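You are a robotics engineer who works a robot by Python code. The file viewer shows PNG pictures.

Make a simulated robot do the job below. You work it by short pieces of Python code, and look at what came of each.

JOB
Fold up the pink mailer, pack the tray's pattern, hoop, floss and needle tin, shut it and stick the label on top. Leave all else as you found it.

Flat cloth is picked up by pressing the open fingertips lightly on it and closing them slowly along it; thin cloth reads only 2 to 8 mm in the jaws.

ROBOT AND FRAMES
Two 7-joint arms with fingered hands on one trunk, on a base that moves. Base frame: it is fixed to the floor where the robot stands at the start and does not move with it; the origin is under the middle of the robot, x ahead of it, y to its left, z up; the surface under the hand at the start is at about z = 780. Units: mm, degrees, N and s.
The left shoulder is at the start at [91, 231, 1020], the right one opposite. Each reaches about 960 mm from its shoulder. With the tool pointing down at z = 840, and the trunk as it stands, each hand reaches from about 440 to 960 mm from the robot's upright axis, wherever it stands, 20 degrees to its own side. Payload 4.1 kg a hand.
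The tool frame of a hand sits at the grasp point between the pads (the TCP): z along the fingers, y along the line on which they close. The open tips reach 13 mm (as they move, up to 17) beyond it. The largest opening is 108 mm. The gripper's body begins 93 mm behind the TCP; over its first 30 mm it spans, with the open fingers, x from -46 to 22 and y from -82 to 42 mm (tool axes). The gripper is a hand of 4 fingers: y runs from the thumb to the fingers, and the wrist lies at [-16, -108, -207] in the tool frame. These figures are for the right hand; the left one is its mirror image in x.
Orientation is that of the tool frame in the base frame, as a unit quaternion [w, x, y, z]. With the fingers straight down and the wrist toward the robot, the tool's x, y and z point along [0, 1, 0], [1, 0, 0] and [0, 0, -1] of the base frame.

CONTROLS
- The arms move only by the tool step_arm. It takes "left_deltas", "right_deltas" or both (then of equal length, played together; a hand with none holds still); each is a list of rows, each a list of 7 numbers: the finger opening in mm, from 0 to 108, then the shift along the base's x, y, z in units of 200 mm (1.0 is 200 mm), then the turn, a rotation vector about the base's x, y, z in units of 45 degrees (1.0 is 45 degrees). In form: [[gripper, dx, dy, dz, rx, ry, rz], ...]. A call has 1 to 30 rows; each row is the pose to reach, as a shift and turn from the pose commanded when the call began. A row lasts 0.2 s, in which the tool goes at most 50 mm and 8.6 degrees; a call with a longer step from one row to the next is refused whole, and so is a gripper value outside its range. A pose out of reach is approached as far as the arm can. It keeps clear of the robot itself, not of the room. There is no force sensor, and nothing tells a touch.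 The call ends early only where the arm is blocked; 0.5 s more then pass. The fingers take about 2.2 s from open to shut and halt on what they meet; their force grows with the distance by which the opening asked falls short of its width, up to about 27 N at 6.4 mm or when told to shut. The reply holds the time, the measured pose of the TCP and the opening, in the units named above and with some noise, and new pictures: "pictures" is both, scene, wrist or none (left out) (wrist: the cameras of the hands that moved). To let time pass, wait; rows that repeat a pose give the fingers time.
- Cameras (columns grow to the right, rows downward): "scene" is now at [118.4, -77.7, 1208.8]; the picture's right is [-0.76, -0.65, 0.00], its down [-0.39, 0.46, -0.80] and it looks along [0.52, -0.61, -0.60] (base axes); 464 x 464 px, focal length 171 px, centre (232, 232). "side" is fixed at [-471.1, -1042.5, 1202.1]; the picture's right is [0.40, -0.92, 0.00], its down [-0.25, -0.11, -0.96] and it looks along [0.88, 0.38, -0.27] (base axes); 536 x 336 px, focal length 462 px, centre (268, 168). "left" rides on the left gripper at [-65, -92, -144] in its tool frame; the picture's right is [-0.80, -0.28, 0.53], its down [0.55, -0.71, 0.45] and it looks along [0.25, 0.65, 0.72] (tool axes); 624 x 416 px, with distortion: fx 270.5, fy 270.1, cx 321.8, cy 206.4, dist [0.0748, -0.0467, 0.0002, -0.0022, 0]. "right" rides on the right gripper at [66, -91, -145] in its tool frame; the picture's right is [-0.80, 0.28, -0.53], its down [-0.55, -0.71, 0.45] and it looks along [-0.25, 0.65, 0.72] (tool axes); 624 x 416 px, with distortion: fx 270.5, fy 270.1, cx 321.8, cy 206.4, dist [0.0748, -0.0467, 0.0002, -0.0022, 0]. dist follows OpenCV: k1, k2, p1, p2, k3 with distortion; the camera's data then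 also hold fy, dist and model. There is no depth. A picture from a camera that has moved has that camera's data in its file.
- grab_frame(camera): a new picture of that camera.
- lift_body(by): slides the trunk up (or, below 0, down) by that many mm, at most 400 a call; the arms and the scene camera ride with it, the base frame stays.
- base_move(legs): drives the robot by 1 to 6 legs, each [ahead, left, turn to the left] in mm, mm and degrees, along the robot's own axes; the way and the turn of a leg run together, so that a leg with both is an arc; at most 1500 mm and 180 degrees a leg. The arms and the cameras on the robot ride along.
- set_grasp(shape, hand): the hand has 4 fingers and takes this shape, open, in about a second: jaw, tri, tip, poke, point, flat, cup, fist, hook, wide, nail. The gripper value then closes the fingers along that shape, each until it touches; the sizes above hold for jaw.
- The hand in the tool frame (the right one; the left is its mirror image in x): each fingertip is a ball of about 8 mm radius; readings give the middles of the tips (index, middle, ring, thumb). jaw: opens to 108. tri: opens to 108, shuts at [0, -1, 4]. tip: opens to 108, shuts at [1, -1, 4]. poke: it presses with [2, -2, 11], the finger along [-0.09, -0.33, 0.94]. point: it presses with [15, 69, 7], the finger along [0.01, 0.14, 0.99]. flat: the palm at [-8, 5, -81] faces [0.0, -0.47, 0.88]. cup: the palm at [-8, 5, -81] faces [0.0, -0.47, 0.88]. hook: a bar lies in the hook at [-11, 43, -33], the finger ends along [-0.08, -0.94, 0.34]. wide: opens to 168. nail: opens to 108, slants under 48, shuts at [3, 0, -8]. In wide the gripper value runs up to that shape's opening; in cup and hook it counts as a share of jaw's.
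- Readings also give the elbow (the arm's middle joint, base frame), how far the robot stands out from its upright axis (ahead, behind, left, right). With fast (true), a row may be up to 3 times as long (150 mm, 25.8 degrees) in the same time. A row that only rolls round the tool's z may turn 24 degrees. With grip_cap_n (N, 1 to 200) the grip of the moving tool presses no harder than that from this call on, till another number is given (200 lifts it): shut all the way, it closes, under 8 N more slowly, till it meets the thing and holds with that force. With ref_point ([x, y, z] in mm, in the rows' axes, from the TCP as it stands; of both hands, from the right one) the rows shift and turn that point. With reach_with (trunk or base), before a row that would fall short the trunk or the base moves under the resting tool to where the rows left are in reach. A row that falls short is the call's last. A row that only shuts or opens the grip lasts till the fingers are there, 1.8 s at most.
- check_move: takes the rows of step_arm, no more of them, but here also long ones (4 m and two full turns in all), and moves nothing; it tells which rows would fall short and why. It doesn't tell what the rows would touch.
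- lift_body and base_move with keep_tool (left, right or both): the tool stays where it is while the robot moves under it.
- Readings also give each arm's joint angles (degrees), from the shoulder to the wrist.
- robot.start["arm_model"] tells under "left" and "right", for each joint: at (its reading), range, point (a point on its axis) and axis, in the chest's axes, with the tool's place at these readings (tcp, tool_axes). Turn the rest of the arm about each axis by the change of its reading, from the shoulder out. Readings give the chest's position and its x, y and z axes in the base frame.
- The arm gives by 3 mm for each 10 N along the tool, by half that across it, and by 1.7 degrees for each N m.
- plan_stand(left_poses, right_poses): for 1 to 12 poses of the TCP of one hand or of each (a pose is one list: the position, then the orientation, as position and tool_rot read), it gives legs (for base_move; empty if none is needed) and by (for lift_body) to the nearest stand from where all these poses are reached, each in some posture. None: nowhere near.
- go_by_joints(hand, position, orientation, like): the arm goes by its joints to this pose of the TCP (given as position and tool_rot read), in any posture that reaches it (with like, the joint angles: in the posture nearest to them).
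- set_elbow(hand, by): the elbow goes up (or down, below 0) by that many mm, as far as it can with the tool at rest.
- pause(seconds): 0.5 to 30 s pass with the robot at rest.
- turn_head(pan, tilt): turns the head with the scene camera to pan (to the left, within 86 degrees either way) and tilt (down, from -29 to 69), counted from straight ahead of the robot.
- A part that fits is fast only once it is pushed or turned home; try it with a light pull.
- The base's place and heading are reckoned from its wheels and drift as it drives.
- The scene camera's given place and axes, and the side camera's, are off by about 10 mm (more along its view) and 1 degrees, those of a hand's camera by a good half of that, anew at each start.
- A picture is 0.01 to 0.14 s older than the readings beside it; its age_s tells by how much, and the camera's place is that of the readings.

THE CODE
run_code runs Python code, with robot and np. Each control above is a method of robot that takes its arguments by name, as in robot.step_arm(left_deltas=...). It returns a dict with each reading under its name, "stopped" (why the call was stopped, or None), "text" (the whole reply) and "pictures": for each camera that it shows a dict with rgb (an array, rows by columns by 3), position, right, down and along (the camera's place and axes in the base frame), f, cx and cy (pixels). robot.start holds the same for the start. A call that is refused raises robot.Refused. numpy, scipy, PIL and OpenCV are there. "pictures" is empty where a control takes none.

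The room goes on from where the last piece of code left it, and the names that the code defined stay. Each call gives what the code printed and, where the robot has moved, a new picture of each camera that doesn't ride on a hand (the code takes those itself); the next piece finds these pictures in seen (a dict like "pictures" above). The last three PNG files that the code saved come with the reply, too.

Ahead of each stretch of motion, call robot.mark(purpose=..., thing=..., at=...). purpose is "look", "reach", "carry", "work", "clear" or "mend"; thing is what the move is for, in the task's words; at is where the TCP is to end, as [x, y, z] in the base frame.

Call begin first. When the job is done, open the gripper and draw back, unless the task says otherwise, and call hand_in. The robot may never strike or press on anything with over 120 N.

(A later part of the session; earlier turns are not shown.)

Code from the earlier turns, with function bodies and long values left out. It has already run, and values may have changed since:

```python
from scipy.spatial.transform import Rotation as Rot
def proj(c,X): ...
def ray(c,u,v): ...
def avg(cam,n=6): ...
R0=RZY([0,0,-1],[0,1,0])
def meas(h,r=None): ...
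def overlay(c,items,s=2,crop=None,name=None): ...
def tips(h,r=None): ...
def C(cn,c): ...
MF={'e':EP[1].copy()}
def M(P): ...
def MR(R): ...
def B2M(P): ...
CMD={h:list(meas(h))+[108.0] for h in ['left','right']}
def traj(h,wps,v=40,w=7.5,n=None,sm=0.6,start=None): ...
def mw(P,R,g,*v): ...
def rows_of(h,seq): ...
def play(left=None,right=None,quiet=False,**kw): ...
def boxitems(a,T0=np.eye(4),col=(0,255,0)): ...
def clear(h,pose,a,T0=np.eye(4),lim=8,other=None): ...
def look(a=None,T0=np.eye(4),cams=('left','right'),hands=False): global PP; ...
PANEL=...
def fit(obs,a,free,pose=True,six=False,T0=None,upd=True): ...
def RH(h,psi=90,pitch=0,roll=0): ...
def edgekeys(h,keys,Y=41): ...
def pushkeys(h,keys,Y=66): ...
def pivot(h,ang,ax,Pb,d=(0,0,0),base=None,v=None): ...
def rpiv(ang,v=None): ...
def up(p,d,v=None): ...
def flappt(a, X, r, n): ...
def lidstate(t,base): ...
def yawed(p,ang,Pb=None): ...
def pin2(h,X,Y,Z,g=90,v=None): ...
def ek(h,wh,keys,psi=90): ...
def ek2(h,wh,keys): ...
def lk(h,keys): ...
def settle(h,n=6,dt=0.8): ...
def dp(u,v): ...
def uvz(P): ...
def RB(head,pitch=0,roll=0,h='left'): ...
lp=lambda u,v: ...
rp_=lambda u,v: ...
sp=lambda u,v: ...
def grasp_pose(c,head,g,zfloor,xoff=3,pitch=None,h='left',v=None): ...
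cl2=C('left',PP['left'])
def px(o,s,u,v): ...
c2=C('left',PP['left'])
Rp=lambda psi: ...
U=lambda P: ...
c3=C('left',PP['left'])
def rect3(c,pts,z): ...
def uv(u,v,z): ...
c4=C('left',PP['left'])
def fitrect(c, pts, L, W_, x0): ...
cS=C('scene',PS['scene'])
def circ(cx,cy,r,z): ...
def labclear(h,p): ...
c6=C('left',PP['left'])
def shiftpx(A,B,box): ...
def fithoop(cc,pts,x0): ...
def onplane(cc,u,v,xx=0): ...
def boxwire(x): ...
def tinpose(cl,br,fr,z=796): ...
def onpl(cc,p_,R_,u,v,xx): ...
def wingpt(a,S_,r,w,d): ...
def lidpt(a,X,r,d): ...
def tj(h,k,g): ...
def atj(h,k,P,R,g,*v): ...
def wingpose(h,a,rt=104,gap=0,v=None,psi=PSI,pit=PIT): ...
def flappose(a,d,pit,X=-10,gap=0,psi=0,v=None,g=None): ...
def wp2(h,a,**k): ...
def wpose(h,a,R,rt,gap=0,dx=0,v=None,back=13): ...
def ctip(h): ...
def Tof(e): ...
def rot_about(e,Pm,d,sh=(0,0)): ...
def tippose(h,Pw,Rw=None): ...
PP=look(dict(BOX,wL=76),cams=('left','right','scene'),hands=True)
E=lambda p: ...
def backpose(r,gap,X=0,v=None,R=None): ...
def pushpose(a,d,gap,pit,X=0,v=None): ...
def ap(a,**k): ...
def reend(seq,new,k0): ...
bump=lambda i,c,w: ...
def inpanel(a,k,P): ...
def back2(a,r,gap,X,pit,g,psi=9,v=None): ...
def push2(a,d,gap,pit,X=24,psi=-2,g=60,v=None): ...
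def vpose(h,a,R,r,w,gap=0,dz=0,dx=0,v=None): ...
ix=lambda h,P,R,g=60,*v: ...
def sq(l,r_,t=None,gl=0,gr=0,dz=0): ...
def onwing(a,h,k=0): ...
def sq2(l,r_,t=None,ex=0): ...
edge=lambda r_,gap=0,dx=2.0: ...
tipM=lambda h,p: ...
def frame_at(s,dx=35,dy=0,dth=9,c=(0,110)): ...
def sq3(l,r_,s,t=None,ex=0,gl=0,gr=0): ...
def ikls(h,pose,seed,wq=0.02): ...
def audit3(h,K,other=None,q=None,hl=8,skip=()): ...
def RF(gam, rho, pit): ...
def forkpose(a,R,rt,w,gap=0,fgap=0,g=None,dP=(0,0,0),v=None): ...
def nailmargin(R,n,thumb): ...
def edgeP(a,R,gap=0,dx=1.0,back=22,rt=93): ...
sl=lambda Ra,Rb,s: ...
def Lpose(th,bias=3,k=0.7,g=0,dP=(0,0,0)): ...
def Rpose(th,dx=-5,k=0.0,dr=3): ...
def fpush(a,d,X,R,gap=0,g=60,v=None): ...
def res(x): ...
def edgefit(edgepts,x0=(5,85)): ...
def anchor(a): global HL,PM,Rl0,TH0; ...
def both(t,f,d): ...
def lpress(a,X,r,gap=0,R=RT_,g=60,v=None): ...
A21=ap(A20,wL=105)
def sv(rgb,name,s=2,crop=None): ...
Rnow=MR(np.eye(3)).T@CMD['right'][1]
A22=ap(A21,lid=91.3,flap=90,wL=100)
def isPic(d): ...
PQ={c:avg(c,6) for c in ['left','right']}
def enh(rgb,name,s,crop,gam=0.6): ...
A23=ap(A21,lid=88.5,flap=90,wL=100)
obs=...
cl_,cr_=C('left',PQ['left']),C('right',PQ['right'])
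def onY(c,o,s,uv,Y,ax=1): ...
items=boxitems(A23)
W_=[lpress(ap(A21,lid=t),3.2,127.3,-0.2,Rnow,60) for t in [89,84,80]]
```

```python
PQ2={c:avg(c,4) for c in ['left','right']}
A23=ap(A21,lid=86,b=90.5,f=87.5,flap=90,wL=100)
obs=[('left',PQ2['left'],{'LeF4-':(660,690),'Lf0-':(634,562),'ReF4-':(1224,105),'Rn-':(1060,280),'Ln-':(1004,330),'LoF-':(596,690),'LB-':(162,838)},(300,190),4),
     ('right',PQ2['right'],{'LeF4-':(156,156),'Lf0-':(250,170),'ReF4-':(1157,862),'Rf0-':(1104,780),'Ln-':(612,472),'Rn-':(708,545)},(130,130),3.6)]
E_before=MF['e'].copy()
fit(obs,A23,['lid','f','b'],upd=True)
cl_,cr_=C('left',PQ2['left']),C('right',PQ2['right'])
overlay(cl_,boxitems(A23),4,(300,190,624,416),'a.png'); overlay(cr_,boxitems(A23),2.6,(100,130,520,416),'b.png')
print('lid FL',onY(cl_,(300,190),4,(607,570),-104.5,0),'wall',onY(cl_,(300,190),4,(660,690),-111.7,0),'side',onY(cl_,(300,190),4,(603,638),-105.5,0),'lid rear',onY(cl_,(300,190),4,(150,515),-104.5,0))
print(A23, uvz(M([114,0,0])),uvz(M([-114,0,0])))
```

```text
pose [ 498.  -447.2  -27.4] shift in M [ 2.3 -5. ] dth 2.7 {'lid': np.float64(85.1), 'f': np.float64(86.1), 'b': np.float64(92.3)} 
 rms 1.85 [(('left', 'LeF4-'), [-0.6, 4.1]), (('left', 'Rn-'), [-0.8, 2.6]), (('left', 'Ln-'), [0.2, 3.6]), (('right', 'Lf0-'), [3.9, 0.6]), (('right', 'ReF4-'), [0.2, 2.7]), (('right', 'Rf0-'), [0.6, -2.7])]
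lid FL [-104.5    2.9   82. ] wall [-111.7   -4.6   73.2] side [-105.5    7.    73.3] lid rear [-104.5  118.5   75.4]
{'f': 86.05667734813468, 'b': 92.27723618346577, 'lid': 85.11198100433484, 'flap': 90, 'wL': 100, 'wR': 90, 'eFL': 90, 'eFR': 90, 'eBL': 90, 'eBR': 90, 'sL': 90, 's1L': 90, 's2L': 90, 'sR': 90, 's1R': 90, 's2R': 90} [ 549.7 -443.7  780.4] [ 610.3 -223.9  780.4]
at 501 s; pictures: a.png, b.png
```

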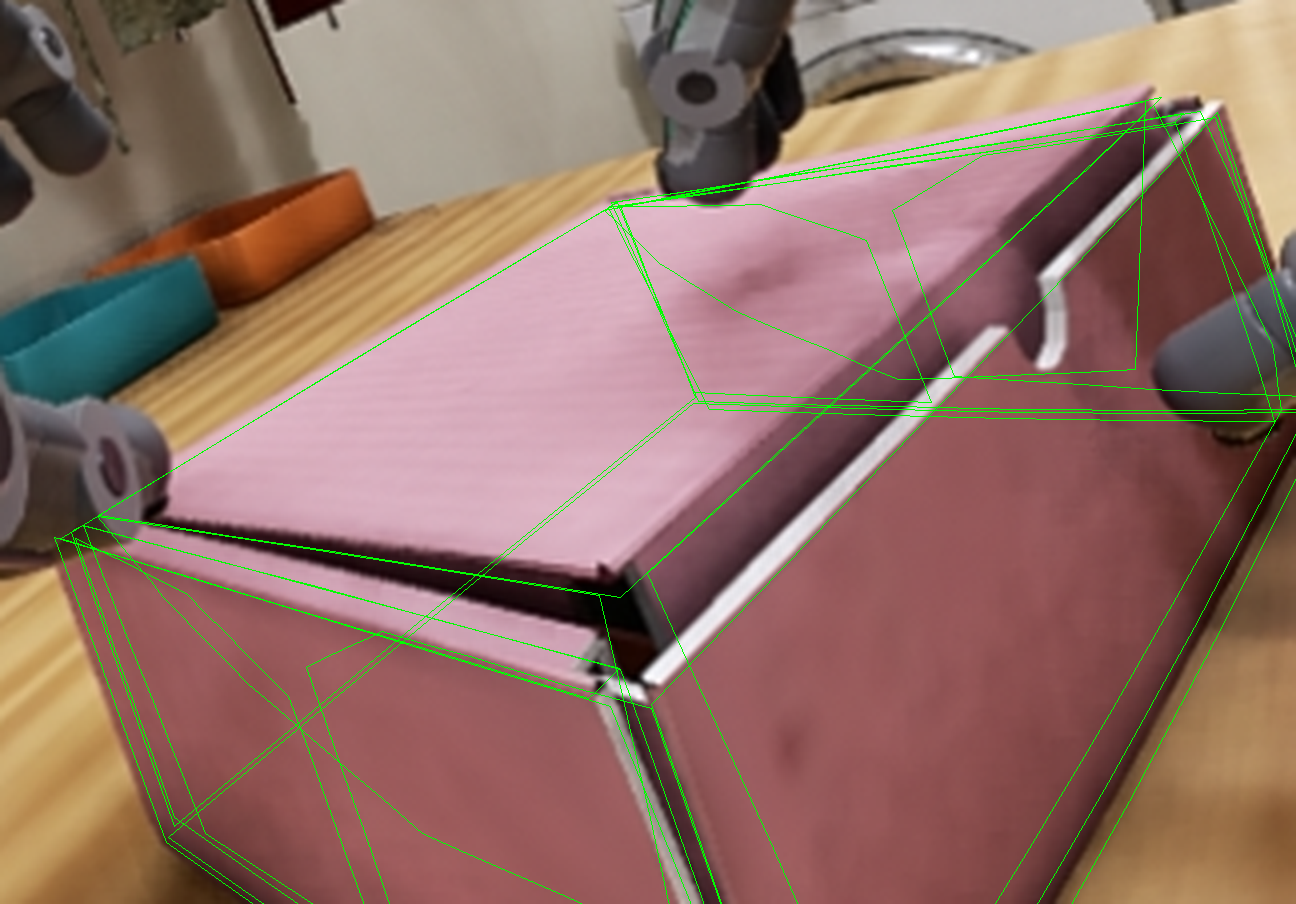

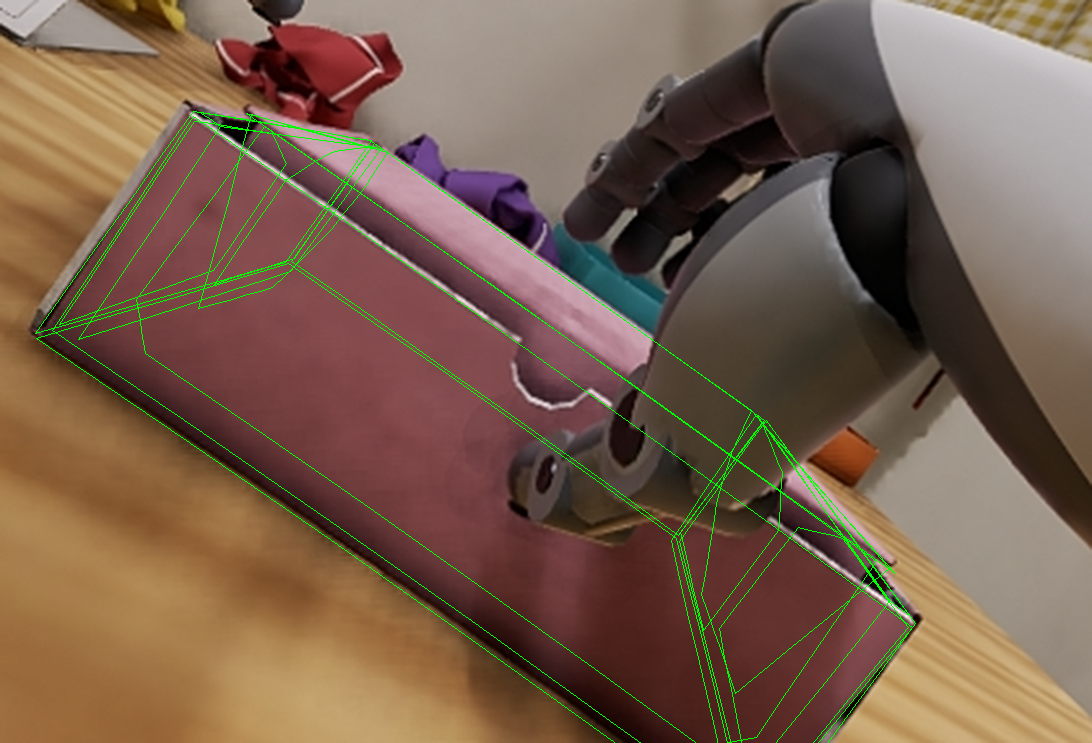

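```python
CAMT={'left':np.array([-65,-92,-144.]),'right':np.array([66,-91,-145.])}
def campose(h,cM,R,g): return mw(np.array(cM,float)-R@CAMT[h],R,g)
def fakecam(h,pose):
    c=dict(C(h,PQ2[h])); p0,R0_=meas(h); D=pose[1]@R0_.T
    c['position']=pose[0]+D@(np.array(c['position'])-p0)
    for k in ['right','down','along']: c[k]=D@np.array(c[k])
    return c
A24=ap(A23,b=91,lid=85.7,f=87)
for h,cM,kh in [('right',(101,-85,168),(101.8,0,77)),('left',(-118,-85,168),(-102,0,77))]:
  for psi,pit in [(0,30),(16,30),(16,20),(30,25)]:
    R=RH(h,psi,pit); p=campose(h,cM,R,60 if h=='right' else 40)
    c=fakecam(h,p); print(h,psi,pit,'key px',proj(c,M(kh)).round(),B2M(c['position']).round(1),end=' ')
    audit3(h,[(p,A24)],hl=25)
print(Rot.from_matrix(MR(np.eye(3)).T@CMD['left'][1]@R0.T).as_euler('ZXY',degrees=True))
```

```text
right 0 30 key px [183. 286.] [100.6 -91.3 167.5] [167.  66.  88.] 60 [40, 29, -66, 101, -20, -86, 90]  {} {}
right 16 30 key px [231. 319.] [102.4 -91.2 167.5] [123.  79.  88.] 60 [45, 33, -72, 99, -15, -69, 90]  {} {'lid/index': 18.5, 'lid/middle': 24.9, 'lid/thumb': 22.2, 'wR/index': 18.6, 'wR/middle': 24.9, 'wR/thumb': 21.6, 'eFR/thumb': 14.4, 'sR/index': 22.8, 'sR/middle': 22.9, 'sR/thumb': 11.4, 's1R/index': 21.3, 's1R/middle': 22.8, 's1R/thumb': 11.7, 's2R/index': 21.4, 's2R/thumb': 17.9}
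right 16 20 key px [259. 272.] [102.3 -91.1 168.6] [127.  63.  63.] 60 [46, 33, -70, 101, -4, -71, 85]  {} {'f/thumb': 24.7, 'lid/index': -4.4, 'lid/middle': 13.6, 'wR/index': -4.6, 'wR/middle': 13.5, 'eFR/index': 21.5, 'eFR/thumb': 19.6, 'eBR/index': -1.6, 'eBR/middle': 6.9, 'sR/index': -2.8, 'sR/middle': 3.3, 'sR/ring': 21.4, 'sR/thumb': 16.5, 's1R/index': -7.3, 's1R/middle': 3.4, 's1R/ring': 21.5, 's1R/thumb': 16.6, 's2R/index': -8.3, 's2R/middle': 9.8, 's2R/thumb': 23.0}
right 30 25 key px [279. 330.] [103.8 -90.7 168.1] [86. 72. 75.] 60 [52, 35, -77, 97, -6, -55, 87]  {} {'f/thumb': 23.7, 'lid/index': 1.9, 'lid/middle': 3.0, 'lid/ring': 6.9, 'lid/thumb': -3.8, 'flap/thumb': 18.2, 'wR/middle': 21.4, 'wR/ring': 10.4, 'wR/thumb': -7.4, 'eFR/thumb': -7.8, 'eBR/ring': 19.7, 'eBR/thumb': 24.4, 'sR/ring': 18.9, 'sR/thumb': -5.3, 's1R/ring': 14.4, 's1R/thumb': -9.6, 's2R/ring': 14.4, 's2R/thumb': -9.6}
left 0 30 key px [508. 282.] [-116.6  -81.2  166.9] [-183.   67.   89.] 40 [35, 49, -52, 92, -3, -31, 70]  {} {}
left 16 30 key px [445. 311.] [-115.6  -81.8  166.9] [-139.   79.   89.] 40 [41, 50, -60, 89, 8, -16, 59]  {} {'lid/index': 21.2, 'wL/index': 21.2, 'sL/index': 19.1, 'sL/thumb': 23.6, 's1L/index': 19.0, 's1L/thumb': 23.7, 's2L/index': 21.7}
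left 16 20 key px [412. 260.] [-115.7  -82.   166.2] [-143.   63.   64.] 40 [50, 55, -75, 90, 17, -19, 62]  {} {'lid/index': 13.9, 'wL/index': 13.8, 'eFL/index': 17.8, 'eBL/index': 9.1, 'sL/index': 3.7, 'sL/middle': 21.6, 's1L/index': 3.8, 's1L/middle': 21.7, 's2L/index': 10.1}
left 30 25 key px [387. 316.] [-114.9  -82.5  166.6] [-102.   72.   76.] 40 [55, 54, -80, 87, 22, -4, 53]  {} {'lid/index': -1.2, 'lid/middle': -0.3, 'lid/ring': 6.9, 'lid/thumb': 6.8, 'wL/index': 15.9, 'wL/middle': 2.4, 'wL/ring': 6.9, 'wL/thumb': 5.6, 'eFL/thumb': -4.4, 'eBL/middle': 13.6, 'eBL/ring': 11.2, 'eBL/thumb': 18.6, 'sL/middle': 12.2, 'sL/ring': 6.4, 'sL/thumb': -7.3, 's1L/index': 20.7, 's1L/middle': 7.2, 's1L/ring': 6.3, 's1L/thumb': -4.6, 's2L/index': 20.6, 's2L/middle': 7.2, 's2L/ring': 7.5, 's2L/thumb': -0.8}
[-30.   54.1 -19.7]
at 501 s; pictures: none, as the robot has not moved
```

```python
pRv=campose('right',(100.5,-80,172),RH('right',12,32),60)
pLv=campose('left',(-118,-86,171),RH('left',0,32),40)
pr=B2M(CMD['right'][0]); print(pr,B2M(pRv[0]),B2M(pLv[0]),B2M(CMD['left'][0]))
WRt=[mw(pr+[25,-2,42],RH('right',13,42),60),mw((105,42,122),RH('right',12,35),60),pRv]
WLt=[pLv]
tR=traj('right',WRt,v=30); tL=traj('left',WLt,v=30,n=len(tR))
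for i in range(0,len(tR)):
    cR_=clear('right',tR[i],A24,lim=14); cL_=clear('left',tL[i],A24,lim=14)
    print(i,B2M(tR[i][0]).round(),cR_,B2M(tL[i][0]).round(),cL_)
print(robot.check_move(left_deltas=rows_of('left',tL),right_deltas=rows_of('right',tR))['text'])
for h,p,kh in [('right',pRv,(101.8,0,77)),('left',pLv,(-102,0,77))]:
    c=fakecam(h,p); print(proj(c,M(kh)).round(),B2M(c['position']).round(1))
audit3('left',[(p,A24) for p in tL[::3]]);
```

```text
[-0.3  2.1 81.6] [133.   84.4  97.3] [-183.    68.3   97.6] [-131.9   62.3  133.6]
0 [ 7.  2. 94.] {'f/thumb': 10.8} [-136.   63.  131.] {}
1 [ 22.   2. 113.] {} [-143.   64.  126.] {}
2 [ 43.  10. 122.] {} [-150.   64.  121.] {}
3 [ 68.  23. 123.] {'lid/thumb': 8.5, 'flap/thumb': 8.5} [-158.   65.  116.] {}
4 [ 93.  37. 121.] {'lid/thumb': 6.5, 'flap/thumb': 7.7, 'wR/thumb': 6.8} [-165.   66.  110.] {}
5 [112.  54. 114.] {'lid/thumb': 11.5, 'wR/thumb': 11.5, 'eFR/thumb': 13.4, 'sR/thumb': 10.4, 's1R/thumb': 10.4, 's2R/thumb': 13.7} [-172.   67.  105.] {}
6 [126.  73. 104.] {'sR/thumb': 13.6, 's1R/thumb': 13.7} [-179.   68.  100.] {}
7 [133.  84.  97.] {} [-183.   68.   98.] {}
every row is in reach
left fingertips at the last pose, as now bent (base frame): [[662.0, -336.0, 889.0], [671.0, -320.0, 890.0], [678.0, -302.0, 894.0], [623.0, -304.0, 860.0]]
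right fingertips at the last pose, as now bent (base frame): [[547.0, -606.0, 895.0], [541.0, -624.0, 894.0], [536.0, -640.0, 897.0], [480.0, -601.0, 855.0]]
[203. 336.] [101.4 -86.2 171.3]
[519. 298.] [-116.6  -82.2  170. ]
[-136.   63.  131.] 42 [48, 53, -75, 73, 34, 38, 47]  {} {}
[-158.   65.  116.] 41 [33, 51, -50, 88, 22, 2, 46]  {} {}
[-179.   68.  100.] 40 [28, 43, -40, 93, 4, -28, 52]  {} {}
at 501 s; pictures: scene, side
```

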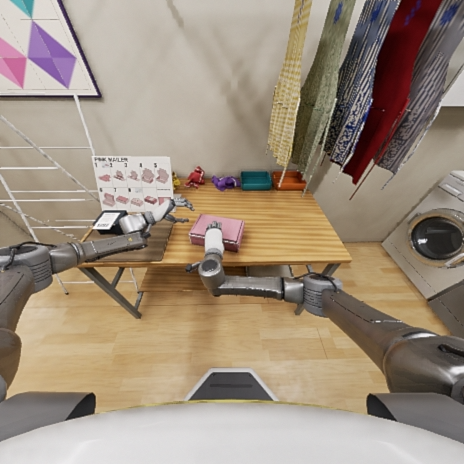

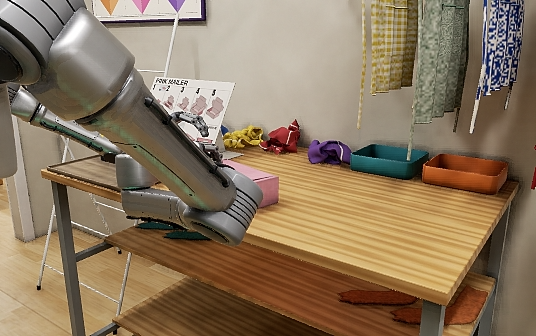

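```python
WRt=[mw(pr+[25,-4,46],RH('right',13,42),60),mw((112,42,132),RH('right',12,35),60),pRv]
tR=traj('right',WRt,v=28); tL=traj('left',WLt,v=30,n=len(tR))
print([min(clear('right',p,A24,lim=30).values(),default=30) for p in tR])
robot.mark(purpose='look',thing='wings of the pink mailer, through the corner gaps',at=pRv[0].round().tolist())
play(left=tL,right=tR)
PK1={c:avg(c,8) for c in ['left','right']}
cl_,cr_=C('left',PK1['left']),C('right',PK1['right'])
def keyview(c,kh,name,w=40,s=12,gam=0.5):
    u,v=proj(c,M(kh)).round().astype(int); crop=(u-w,v-w,u+w,v+w); enh(c['rgb'],name,s,crop,gam); print(name,crop); return crop
crR=keyview(cr_,(101.8,0,77),'a.png'); crL=keyview(cl_,(-102,0,77),'b.png')
sv(np.hstack([PK1['left']['rgb'],PK1['right']['rgb']]),'c.png',1.3)
```

```text
[11.2, 16.2, 21.1, 17.1, 15.1, 16.9, 17.9, 16.5, 19.6]
left M [-183.1   67.3   97.1] err [-0.1 -1.  -0.5] rot 0.4 gap 38.7 q [24, 34, -28, 96, 9, -37, 35] elb [-238. -467.  151.]
right M [133.1  84.7  98. ] err [0.1 0.3 0.7] rot 0.3 gap 59.7 q [43, 31, -67, 99, -19, -73, 87] elb [ 522. -189.  200.]
a.png (np.int64(161), np.int64(298), np.int64(241), np.int64(378))
b.png (np.int64(476), np.int64(254), np.int64(556), np.int64(334))
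at 503 s; pictures: scene, side, a.png, b.png, c.png
```

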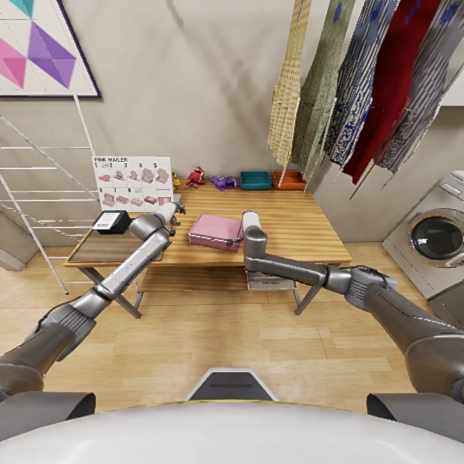

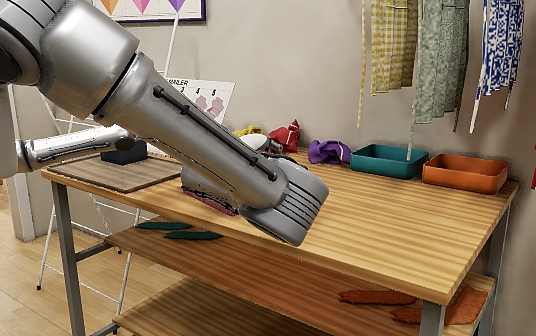

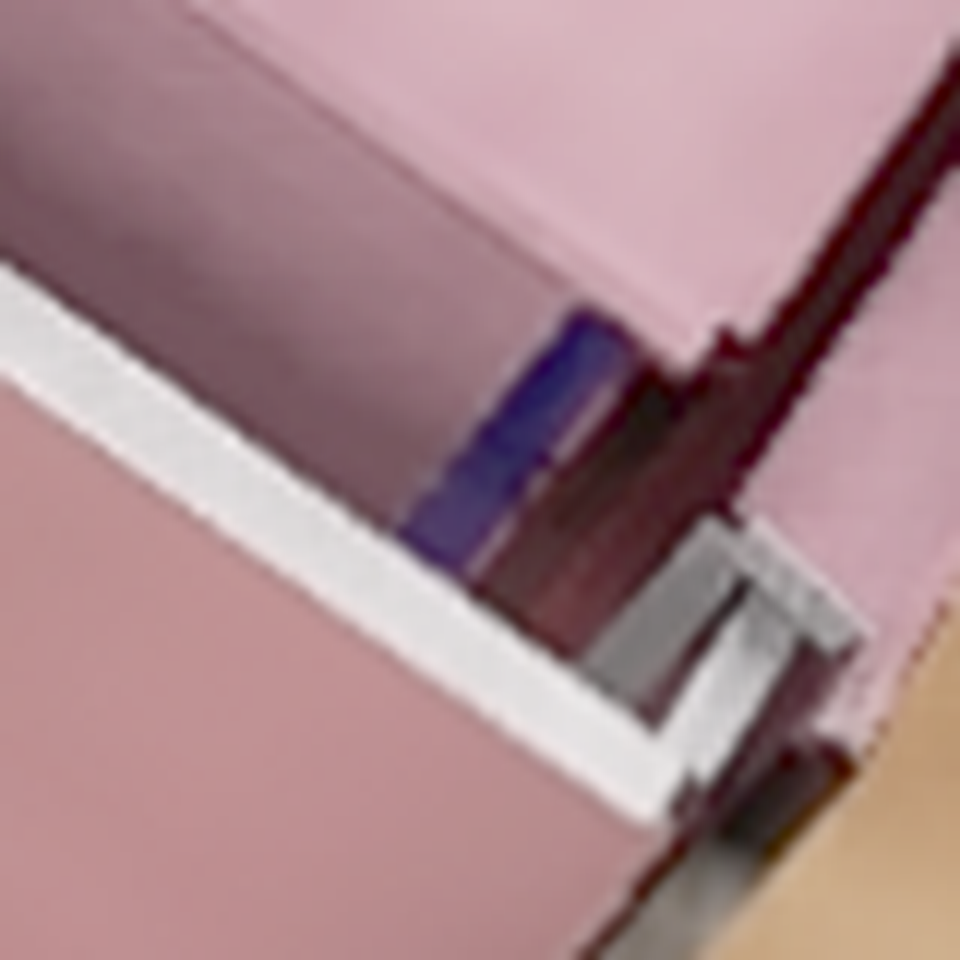

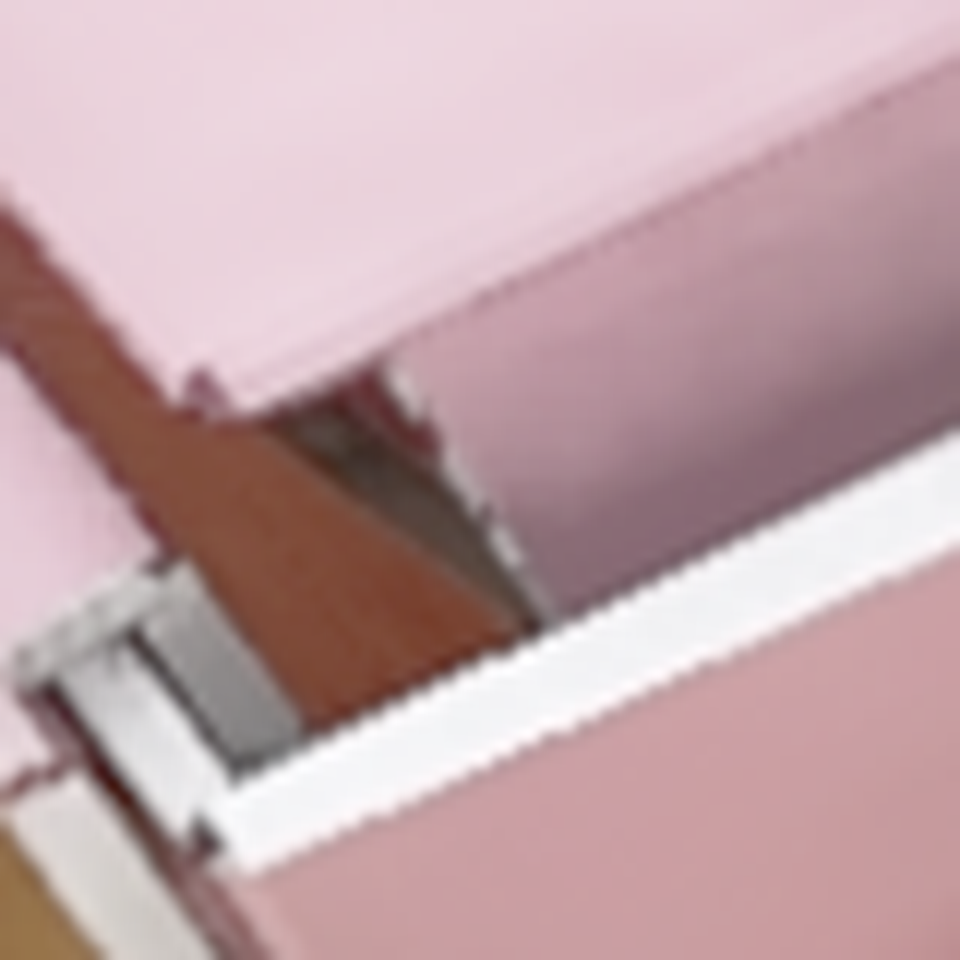

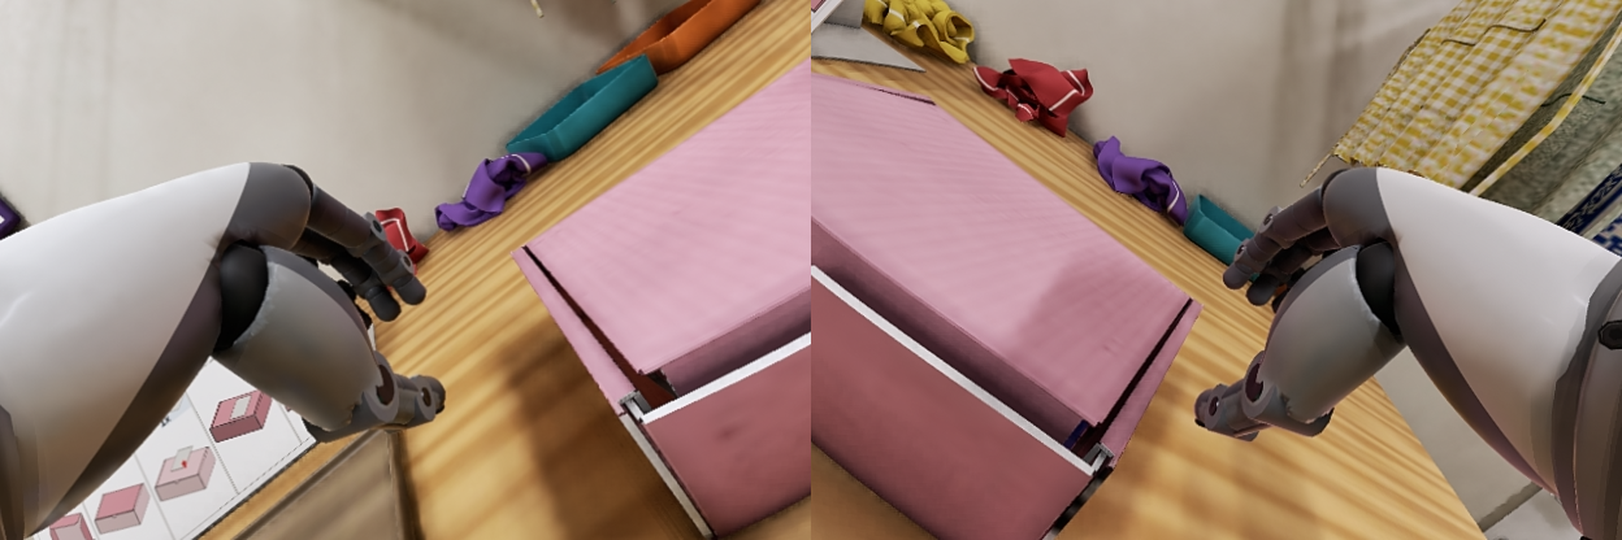

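```python
def onpM(c,o,s,uv,val,ax): return onY(c,o,s,uv,val,ax)
oR_=crR[:2]; oL_=crL[:2]
print('cams',B2M(cr_['position']),B2M(cl_['position']))
print('R: lid corner',onY(cr_,oR_,12,(728,345),81.5,2),'flap corner',onY(cr_,oR_,12,(580,300),79.5,2),'wall inner top',onY(cr_,oR_,12,(715,512),73,2),'wall outer',onY(cr_,oR_,12,(870,640),73,2),'front corner',onY(cr_,oR_,12,(665,830),73,2))
print('R: lid side far',onY(cr_,oR_,12,(958,40),79.5,2),'wall inner far',onY(cr_,oR_,12,(958,175),73,2))
for z in [12,14]:
    print('tin boundary',z,[onY(cr_,oR_,12,uv,z,2) for uv in [(640,355),(555,455),(462,575)]],'left limit',[onY(cr_,oR_,12,uv,z,2) for uv in [(580,300),(395,535)]])
print('L: lid corner',onY(cl_,oL_,12,(205,385),81.5,2),'flap corner',onY(cl_,oL_,12,(395,350),79.5,2),'wall inner top',onY(cl_,oL_,12,(185,555),73,2),'wall outer',onY(cl_,oL_,12,(15,655),73,2),'front corner',onY(cl_,oL_,12,(250,875),73,2))
enh(cr_['rgb'],'a.png',24,(185,318,230,358),0.4); enh(cl_['rgb'],'b.png',24,(485,278,530,318),0.4)
```

```text
cams [102.1 -86.3 171.7] [-116.3  -84.8  171. ]
R: lid corner [105.5   5.2  81.5] flap corner [100.6   5.1  79.5] wall inner top [108.9   7.8  73. ] wall outer [115.9   7.4  73. ] front corner [113.4  -2.7  73. ]
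R: lid side far [105.7  25.7  79.5] wall inner far [109.3  27.3  73. ]
tin boundary 12 [array([104.3,  71.5,  12. ]), array([103.9,  62.9,  12. ]), array([103.9,  53.8,  12. ])] left limit [array([99.5, 72.1, 12. ]), array([99.8, 53.4, 12. ])]
tin boundary 14 [array([104.2,  69.5,  14. ]), array([103.9,  61. ,  14. ]), array([103.9,  52.1,  14. ])] left limit [array([99.6, 70.1, 14. ]), array([99.9, 51.7, 14. ])]
L: lid corner [-106.7    3.1   81.5] flap corner [-101.5    3.1   79.5] wall inner top [-109.8    5.7   73. ] wall outer [-116.1    5.1   73. ] front corner [-114.2   -5.4   73. ]
at 503 s; pictures: a.png, b.png
```

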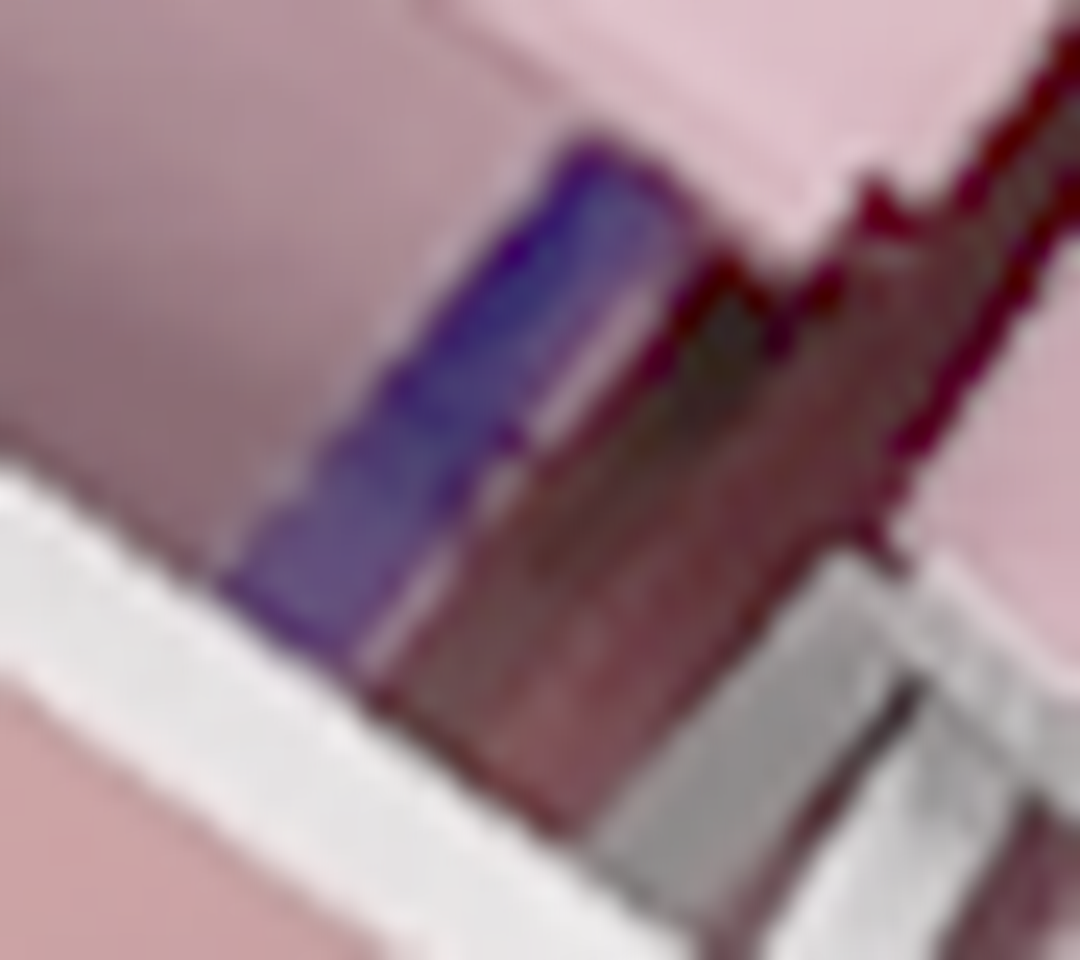

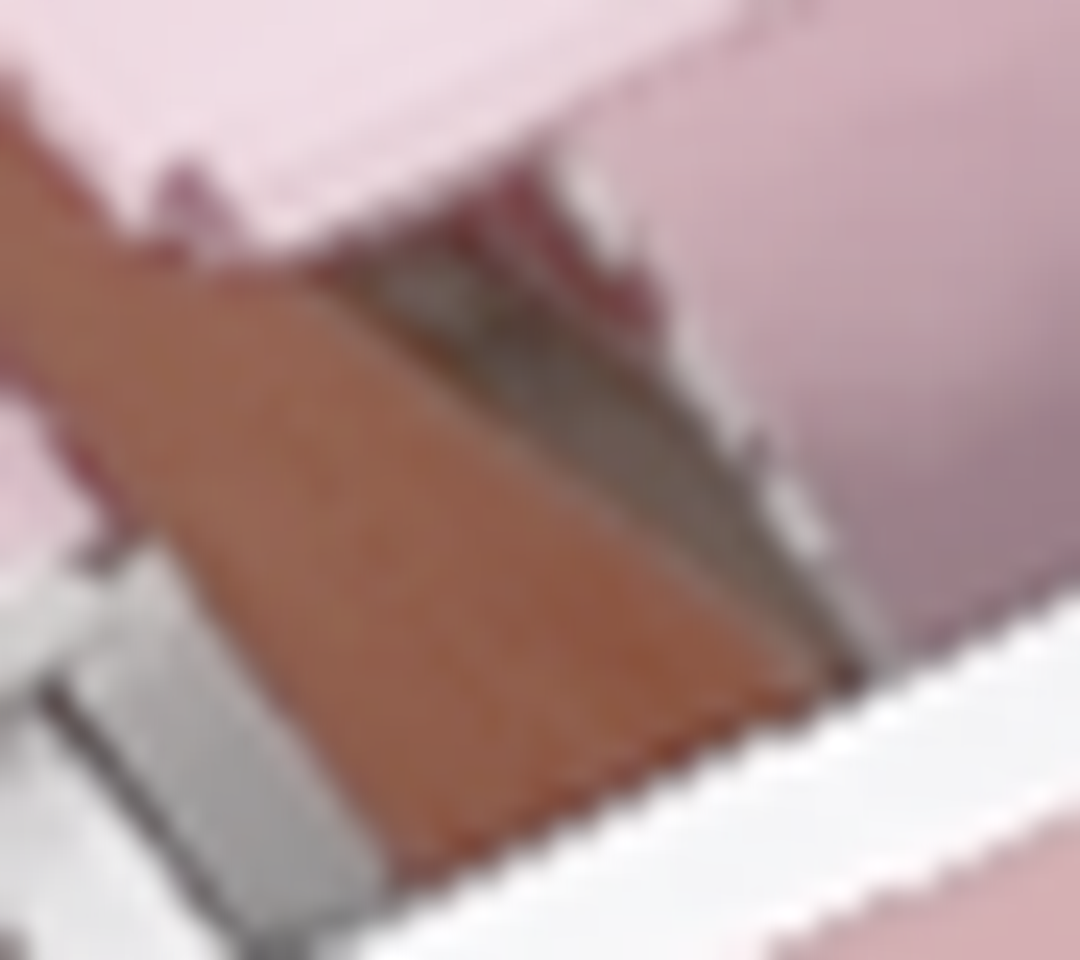

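```python
def rayM(c,o,s,uv):
    p=B2M(c['position']); d=B2M(c['position']+ray(c,o[0]+uv[0]/s,o[1]+uv[1]/s))-p; return p,d
for slope in [0.15,0.25,0.42]:
  out=[]
  for uv in [(300,290),(560,480),(830,680)]:
    p,d=rayM(cl_,(485,278),24,uv)
    # front edge: Y = 7 + slope*(80-Z)
    t=(7+slope*(80-p[2])-p[1])/(d[1]+slope*d[2]); out.append(p+t*d)
  out=np.array(out); print(slope,out.round(1).tolist(),np.degrees(np.arctan2(out[2,0]-out[0,0],out[0,2]-out[2,2])).round(1))
for slope in [0.15,0.25,0.42]:
  out=[]
  for uv in [(715,255),(540,460),(375,690)]:
    p,d=rayM(cr_,(185,318),24,uv); t=(9+slope*(80-p[2])-p[1])/(d[1]+slope*d[2]); out.append(p+t*d)
  out=np.array(out); print('R',slope,out.round(1).tolist(),np.degrees(np.arctan2(out[0,0]-out[2,0],out[0,2]-out[2,2])).round(1))
# earlier pictures with the flat blank, for the wing's outline
for k in ['PA','PB','PC','PD','PE','PF','PG','PH','PI','PJ','PK','PL','PB0','PS','P1','P2']:
    v=globals()[k]; print(k,[ (c,np.round(v[c]['position']).tolist()) for c in v if isinstance(v[c],dict)] if 'rgb' not in v else np.round(v['position']))
print('c2',c2['position'],'cl2',cl2['position'],'cS',cS['position'],'c3',c3['position'],'c4',c4['position'],'c6',c6['position'])
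```

```text
0.15 [[-105.6, 7.9, 73.9], [-103.7, 9.0, 66.7], [-101.6, 10.2, 58.9]] 15.0
0.25 [[-105.5, 8.8, 73.0], [-103.4, 10.8, 64.7], [-101.1, 13.2, 55.3]] 14.0
0.42 [[-105.3, 10.9, 70.8], [-102.8, 15.7, 59.2], [-99.8, 21.5, 45.5]] 12.1
R 0.15 [[103.9, 9.9, 74.0], [103.7, 10.9, 67.2], [104.0, 12.1, 59.6]] -0.6
R 0.25 [[103.9, 10.7, 73.2], [103.7, 12.7, 65.3], [104.1, 14.9, 56.3]] -0.7
R 0.42 [[103.9, 12.7, 71.2], [103.8, 17.3, 60.4], [104.2, 22.6, 47.5]] -0.7
PA [('left', [520.0, -509.0, 936.0]), ('right', [444.0, -611.0, 979.0])]
PB [('left', [550.0, -518.0, 936.0]), ('right', [469.0, -621.0, 969.0]), ('scene', [140.0, -365.0, 1416.0]), ('side', [-471.0, -1042.0, 1202.0])]
PC [('left', [551.0, -521.0, 935.0]), ('right', [397.0, -587.0, 973.0]), ('scene', [142.0, -367.0, 1416.0]), ('side', [-471.0, -1042.0, 1202.0])]
PD [('left', [549.0, -520.0, 937.0]), ('right', [492.0, -629.0, 968.0]), ('scene', [135.0, -362.0, 1416.0]), ('side', [-471.0, -1042.0, 1202.0])]
PE [('left', [551.0, -520.0, 936.0]), ('right', [403.0, -592.0, 973.0]), ('scene', [142.0, -367.0, 1416.0]), ('side', [-471.0, -1042.0, 1202.0])]
PF [('left', [744.0, -386.0, 952.0]), ('right', [415.0, -535.0, 960.0]), ('scene', [143.0, -367.0, 1415.0]), ('side', [-471.0, -1042.0, 1202.0])]
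PG [('left', [742.0, -385.0, 953.0]), ('right', [334.0, -460.0, 888.0]), ('scene', [141.0, -366.0, 1415.0]), ('side', [-471.0, -1042.0, 1202.0])]
PH [('left', [771.0, -424.0, 948.0]), ('right', [399.0, -473.0, 1017.0]), ('scene', [144.0, -367.0, 1415.0]), ('side', [-471.0, -1042.0, 1202.0])]
PI [('left', [714.0, -469.0, 946.0]), ('right', [417.0, -431.0, 958.0]), ('scene', [143.0, -367.0, 1415.0]), ('side', [-471.0, -1042.0, 1202.0])]
PJ [('left', [739.0, -491.0, 931.0]), ('right', [459.0, -478.0, 941.0]), ('scene', [143.0, -366.0, 1415.0]), ('side', [-471.0, -1042.0, 1202.0])]
PK [('left', [688.0, -417.0, 976.0]), ('right', [396.0, -444.0, 959.0]), ('scene', [144.0, -367.0, 1415.0]), ('side', [-471.0, -1042.0, 1202.0])]
PL [('left', [693.0, -409.0, 940.0]), ('right', [616.0, -535.0, 1126.0]), ('scene', [142.0, -365.0, 1417.0]), ('side', [-471.0, -1042.0, 1202.0])]
PB0 [('left', [672.0, -223.0, 940.0]), ('right', [342.0, -829.0, 1045.0])]
PS [('scene', [-15.0, -410.0, 1414.0]), ('side', [-471.0, -1042.0, 1202.0])]
P1 [ 541. -116.  952.]
P2 [('left', [673.0, -236.0, 1053.0]), ('right', [388.0, -702.0, 958.0]), ('scene', [-14.0, -408.0, 1415.0]), ('side', [-471.0, -1042.0, 1202.0])]
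c2 [ 670.7 -225.5  949.7] cl2 [ 551.4 -115.5  963.4] cS [ -22.6 -409.3 1416.5] c3 [ 630.9 -260.7  950.3] c4 [ 533.5 -257.4  939.2] c6 [626.5 -18.6 955.7]
at 503 s; pictures: none, as the robot has not moved
```

```python
sv(np.hstack([c3['rgb'],c4['rgb']]),'a.png',1.3)
sv(np.hstack([cl2['rgb'],c2['rgb']]),'b.png',1.3)
im=np.array(cl_['rgb'],float); print('left gap',im[303:309,498:504].mean((0,1)),'wall',im[325:330,530:540].mean((0,1)),'flap low',im[297:300,520:524].mean((0,1)))
im=np.array(cr_['rgb'],float); print('right gap',im[345:349,208:211].mean((0,1)),'tin',im[330:333,204:207].mean((0,1)),'wall',im[360:365,170:180].mean((0,1)))
enh(cl_['rgb'],'c.png',6,(385,175,565,335),0.45)
```

```text
left gap [62.2 21.6 12.6] wall [161.   98.2 102.4] flap low [77.1 47.9 56.2]
right gap [37.8 12.1 14.1] tin [ 8.3  4.1 31.8] wall [144.7  82.5  84.2]
at 503 s; pictures: a.png, b.png, c.png
```

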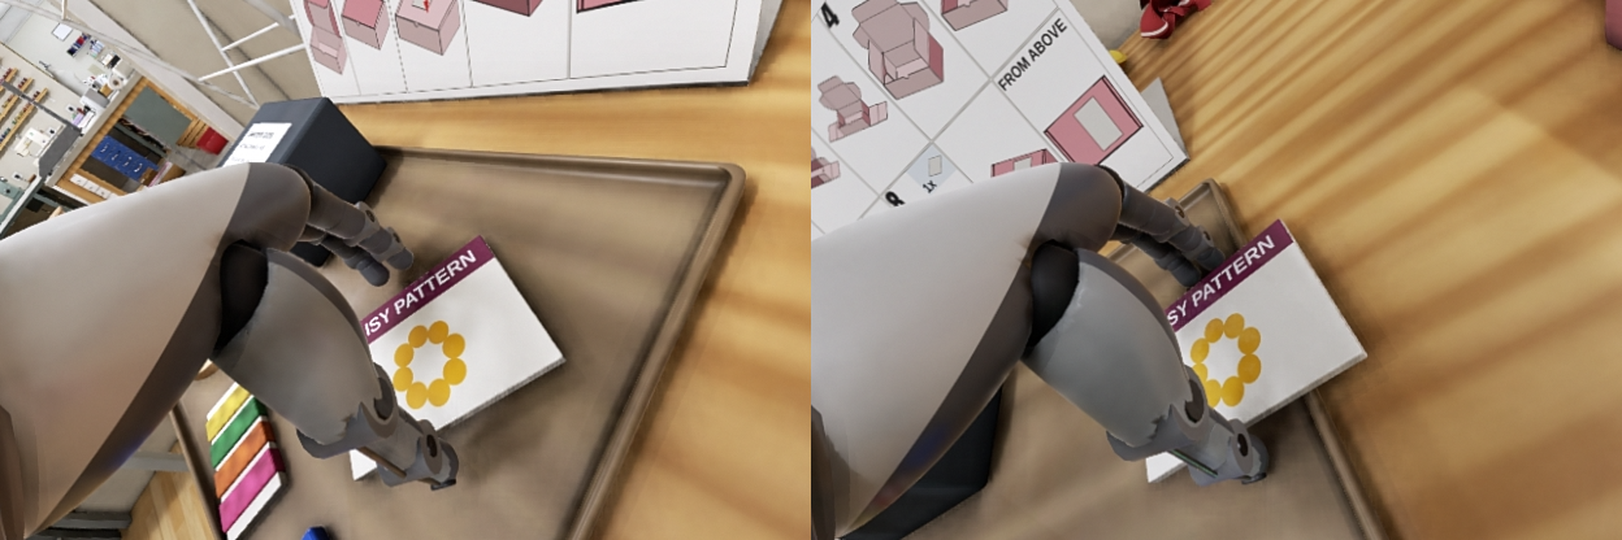

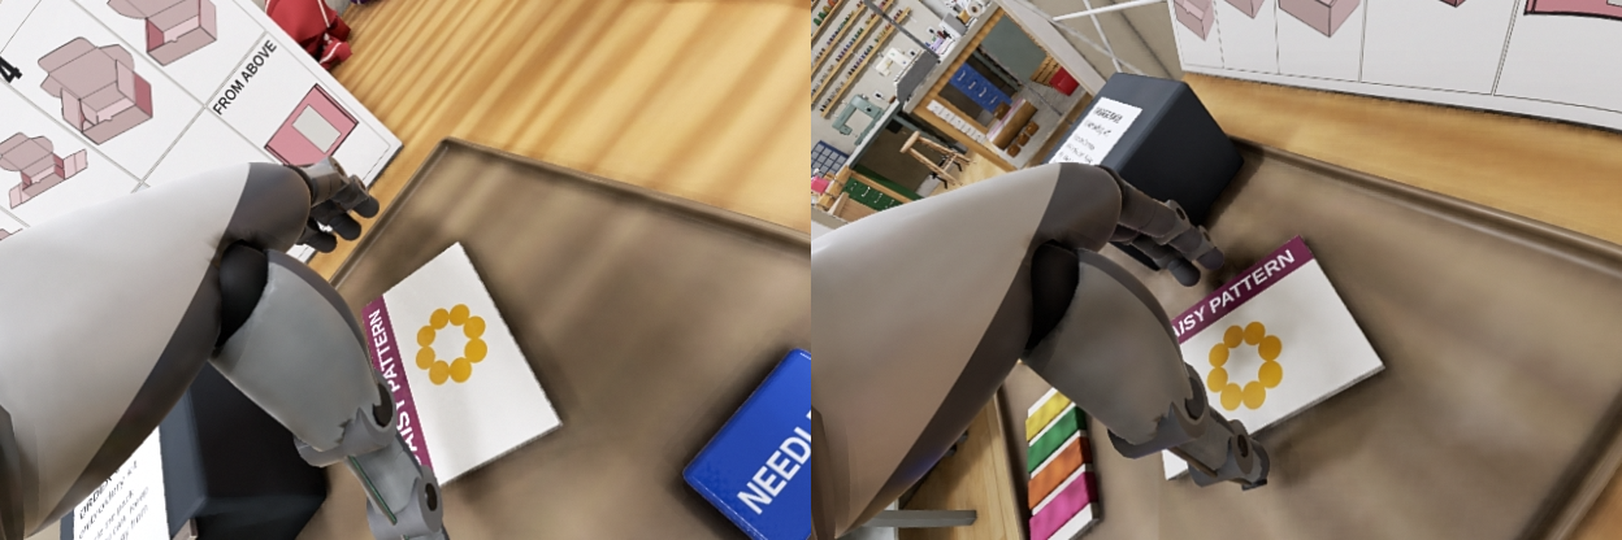

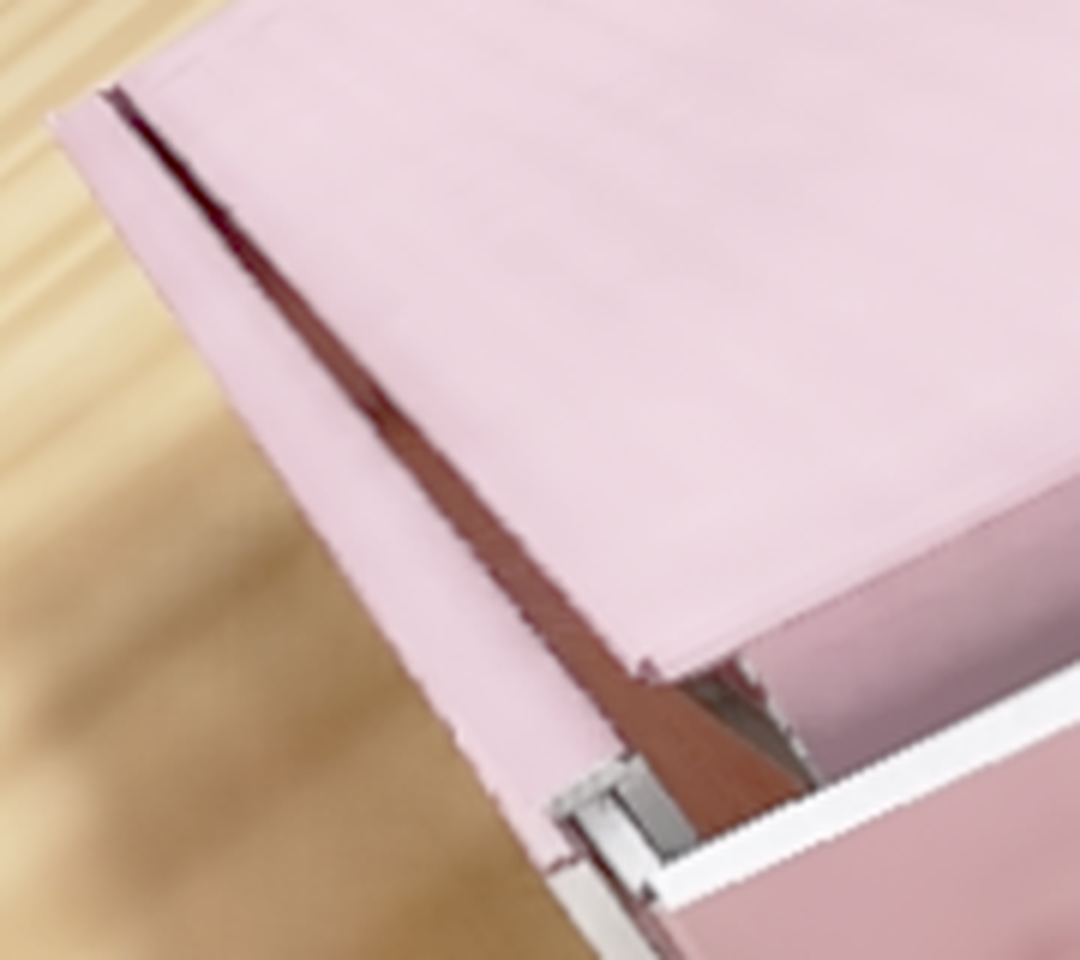

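```python
def tipsM(h,p): return {k:B2M(p[0]+p[1]@tj(h,k,p[2])).round(1) for k in ['index','middle','thumb']}
A24=ap(A24,wL=104)
for psi,pit,rol in [(0,30,0),(0,30,15),(0,30,-15),(-10,30,15),(-10,30,-15),(-15,25,15),(-15,25,-15)]:
    R=RH('left',psi,pit,rol); p=atj('left','index',(-124,100,44),R,40)
    print(psi,pit,rol,R[:,2].round(2),tipsM('left',p),clear('left',p,A24,lim=10))
```

```text
0 30 0 [ 0.   0.5 -0.9] {'index': array([-124.,  100.,   44.]), 'middle': array([-142.8,  100. ,   44. ]), 'thumb': array([-135.2,   50.2,   17. ])} {'f/thumb': 9.4, 'lid/index': 8.9, 'wL/index': 8.8, 'eFL/thumb': 8.7, 'eBL/index': 2.5, 'sL/index': -1.1, 'sL/thumb': 5.8, 's1L/index': -1.0, 's1L/thumb': 5.9, 's2L/index': 5.3, 'table/thumb': 7.3}
0 30 15 [ 0.3  0.5 -0.8] {'index': array([-124.,  100.,   44.]), 'middle': array([-142.2,  102.4,   39.8]), 'thumb': array([-135.2,   51.7,   14.4])} {'eBL/index': 3.2, 'sL/index': 0.3, 's1L/index': 6.0, 's2L/index': 6.8, 'table/thumb': 4.9}
0 30 -15 [-0.3  0.5 -0.8] {'index': array([-124.,  100.,   44.]), 'middle': array([-142.2,   97.6,   48.2]), 'thumb': array([-134.4,   48.8,   19.5])} {'f/thumb': -6.6, 'lid/index': -0.2, 'lid/thumb': -4.3, 'flap/thumb': 0.9, 'wL/index': -0.3, 'wL/thumb': -2.9, 'eFL/thumb': -9.2, 'eBL/index': -2.4, 'sL/index': -8.6, 'sL/thumb': -12.0, 's1L/index': -8.6, 's1L/thumb': -12.1, 's2L/index': -2.4, 's2L/thumb': -6.6, 'table/thumb': 9.7}
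-10 30 15 [ 0.2  0.5 -0.8] {'index': array([-124.,  100.,   44.]), 'middle': array([-142.3,   99.2,   39.8]), 'thumb': array([-126.7,   50.5,   14.4])} {'floor/thumb': 9.0, 'eFL/thumb': 5.8, 'eBL/index': 3.3, 'sL/index': 0.4, 'sL/thumb': 2.9, 's1L/index': 4.8, 's1L/thumb': 8.0, 's2L/index': 6.9, 's2L/thumb': 9.4, 'table/thumb': 4.9}
-10 30 -15 [-0.3  0.4 -0.8] {'index': array([-124.,  100.,   44.]), 'middle': array([-141.5,   94.5,   48.2]), 'thumb': array([-125.4,   47.8,   19.5])} {'f/thumb': -4.7, 'lid/index': -1.6, 'lid/thumb': -12.4, 'flap/thumb': -12.8, 'wL/index': -1.7, 'wL/thumb': -12.2, 'eFL/thumb': -11.0, 'eBL/index': -3.2, 'sL/index': -9.3, 'sL/middle': 9.3, 'sL/thumb': -10.9, 's1L/index': -9.3, 's1L/middle': 9.4, 's1L/thumb': -5.1, 's2L/index': -3.6, 's2L/thumb': -11.7, 'table/thumb': 9.7}
-15 25 15 [ 0.1  0.5 -0.9] {'index': array([-124.,  100.,   44.]), 'middle': array([-142.1,   97.3,   39.6]), 'thumb': array([-121.7,   48.1,   18.8])} {'floor/thumb': 9.5, 'f/thumb': 4.9, 'eFL/thumb': 0.5, 'eBL/index': 3.4, 'sL/index': 0.4, 'sL/thumb': -2.5, 's1L/index': 4.6, 's1L/thumb': -0.7, 's2L/index': 6.9, 's2L/thumb': 4.0, 'table/thumb': 9.1}
-15 25 -15 [-0.4  0.3 -0.9] {'index': array([-124.,  100.,   44.]), 'middle': array([-141. ,   93.3,   48.4]), 'thumb': array([-120.3,   46. ,   24. ])} {'f/thumb': 4.3, 'lid/index': -1.2, 'lid/thumb': -12.2, 'flap/thumb': -5.1, 'wL/index': -1.2, 'wL/thumb': -10.8, 'eFL/thumb': -9.9, 'eBL/index': -3.6, 'sL/index': -8.7, 'sL/middle': 9.4, 'sL/thumb': -9.1, 's1L/index': -8.7, 's1L/middle': 9.5, 's1L/thumb': -0.4, 's2L/index': -3.4, 's2L/thumb': -10.9}
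at 503 s; pictures: none, as the robot has not moved
```

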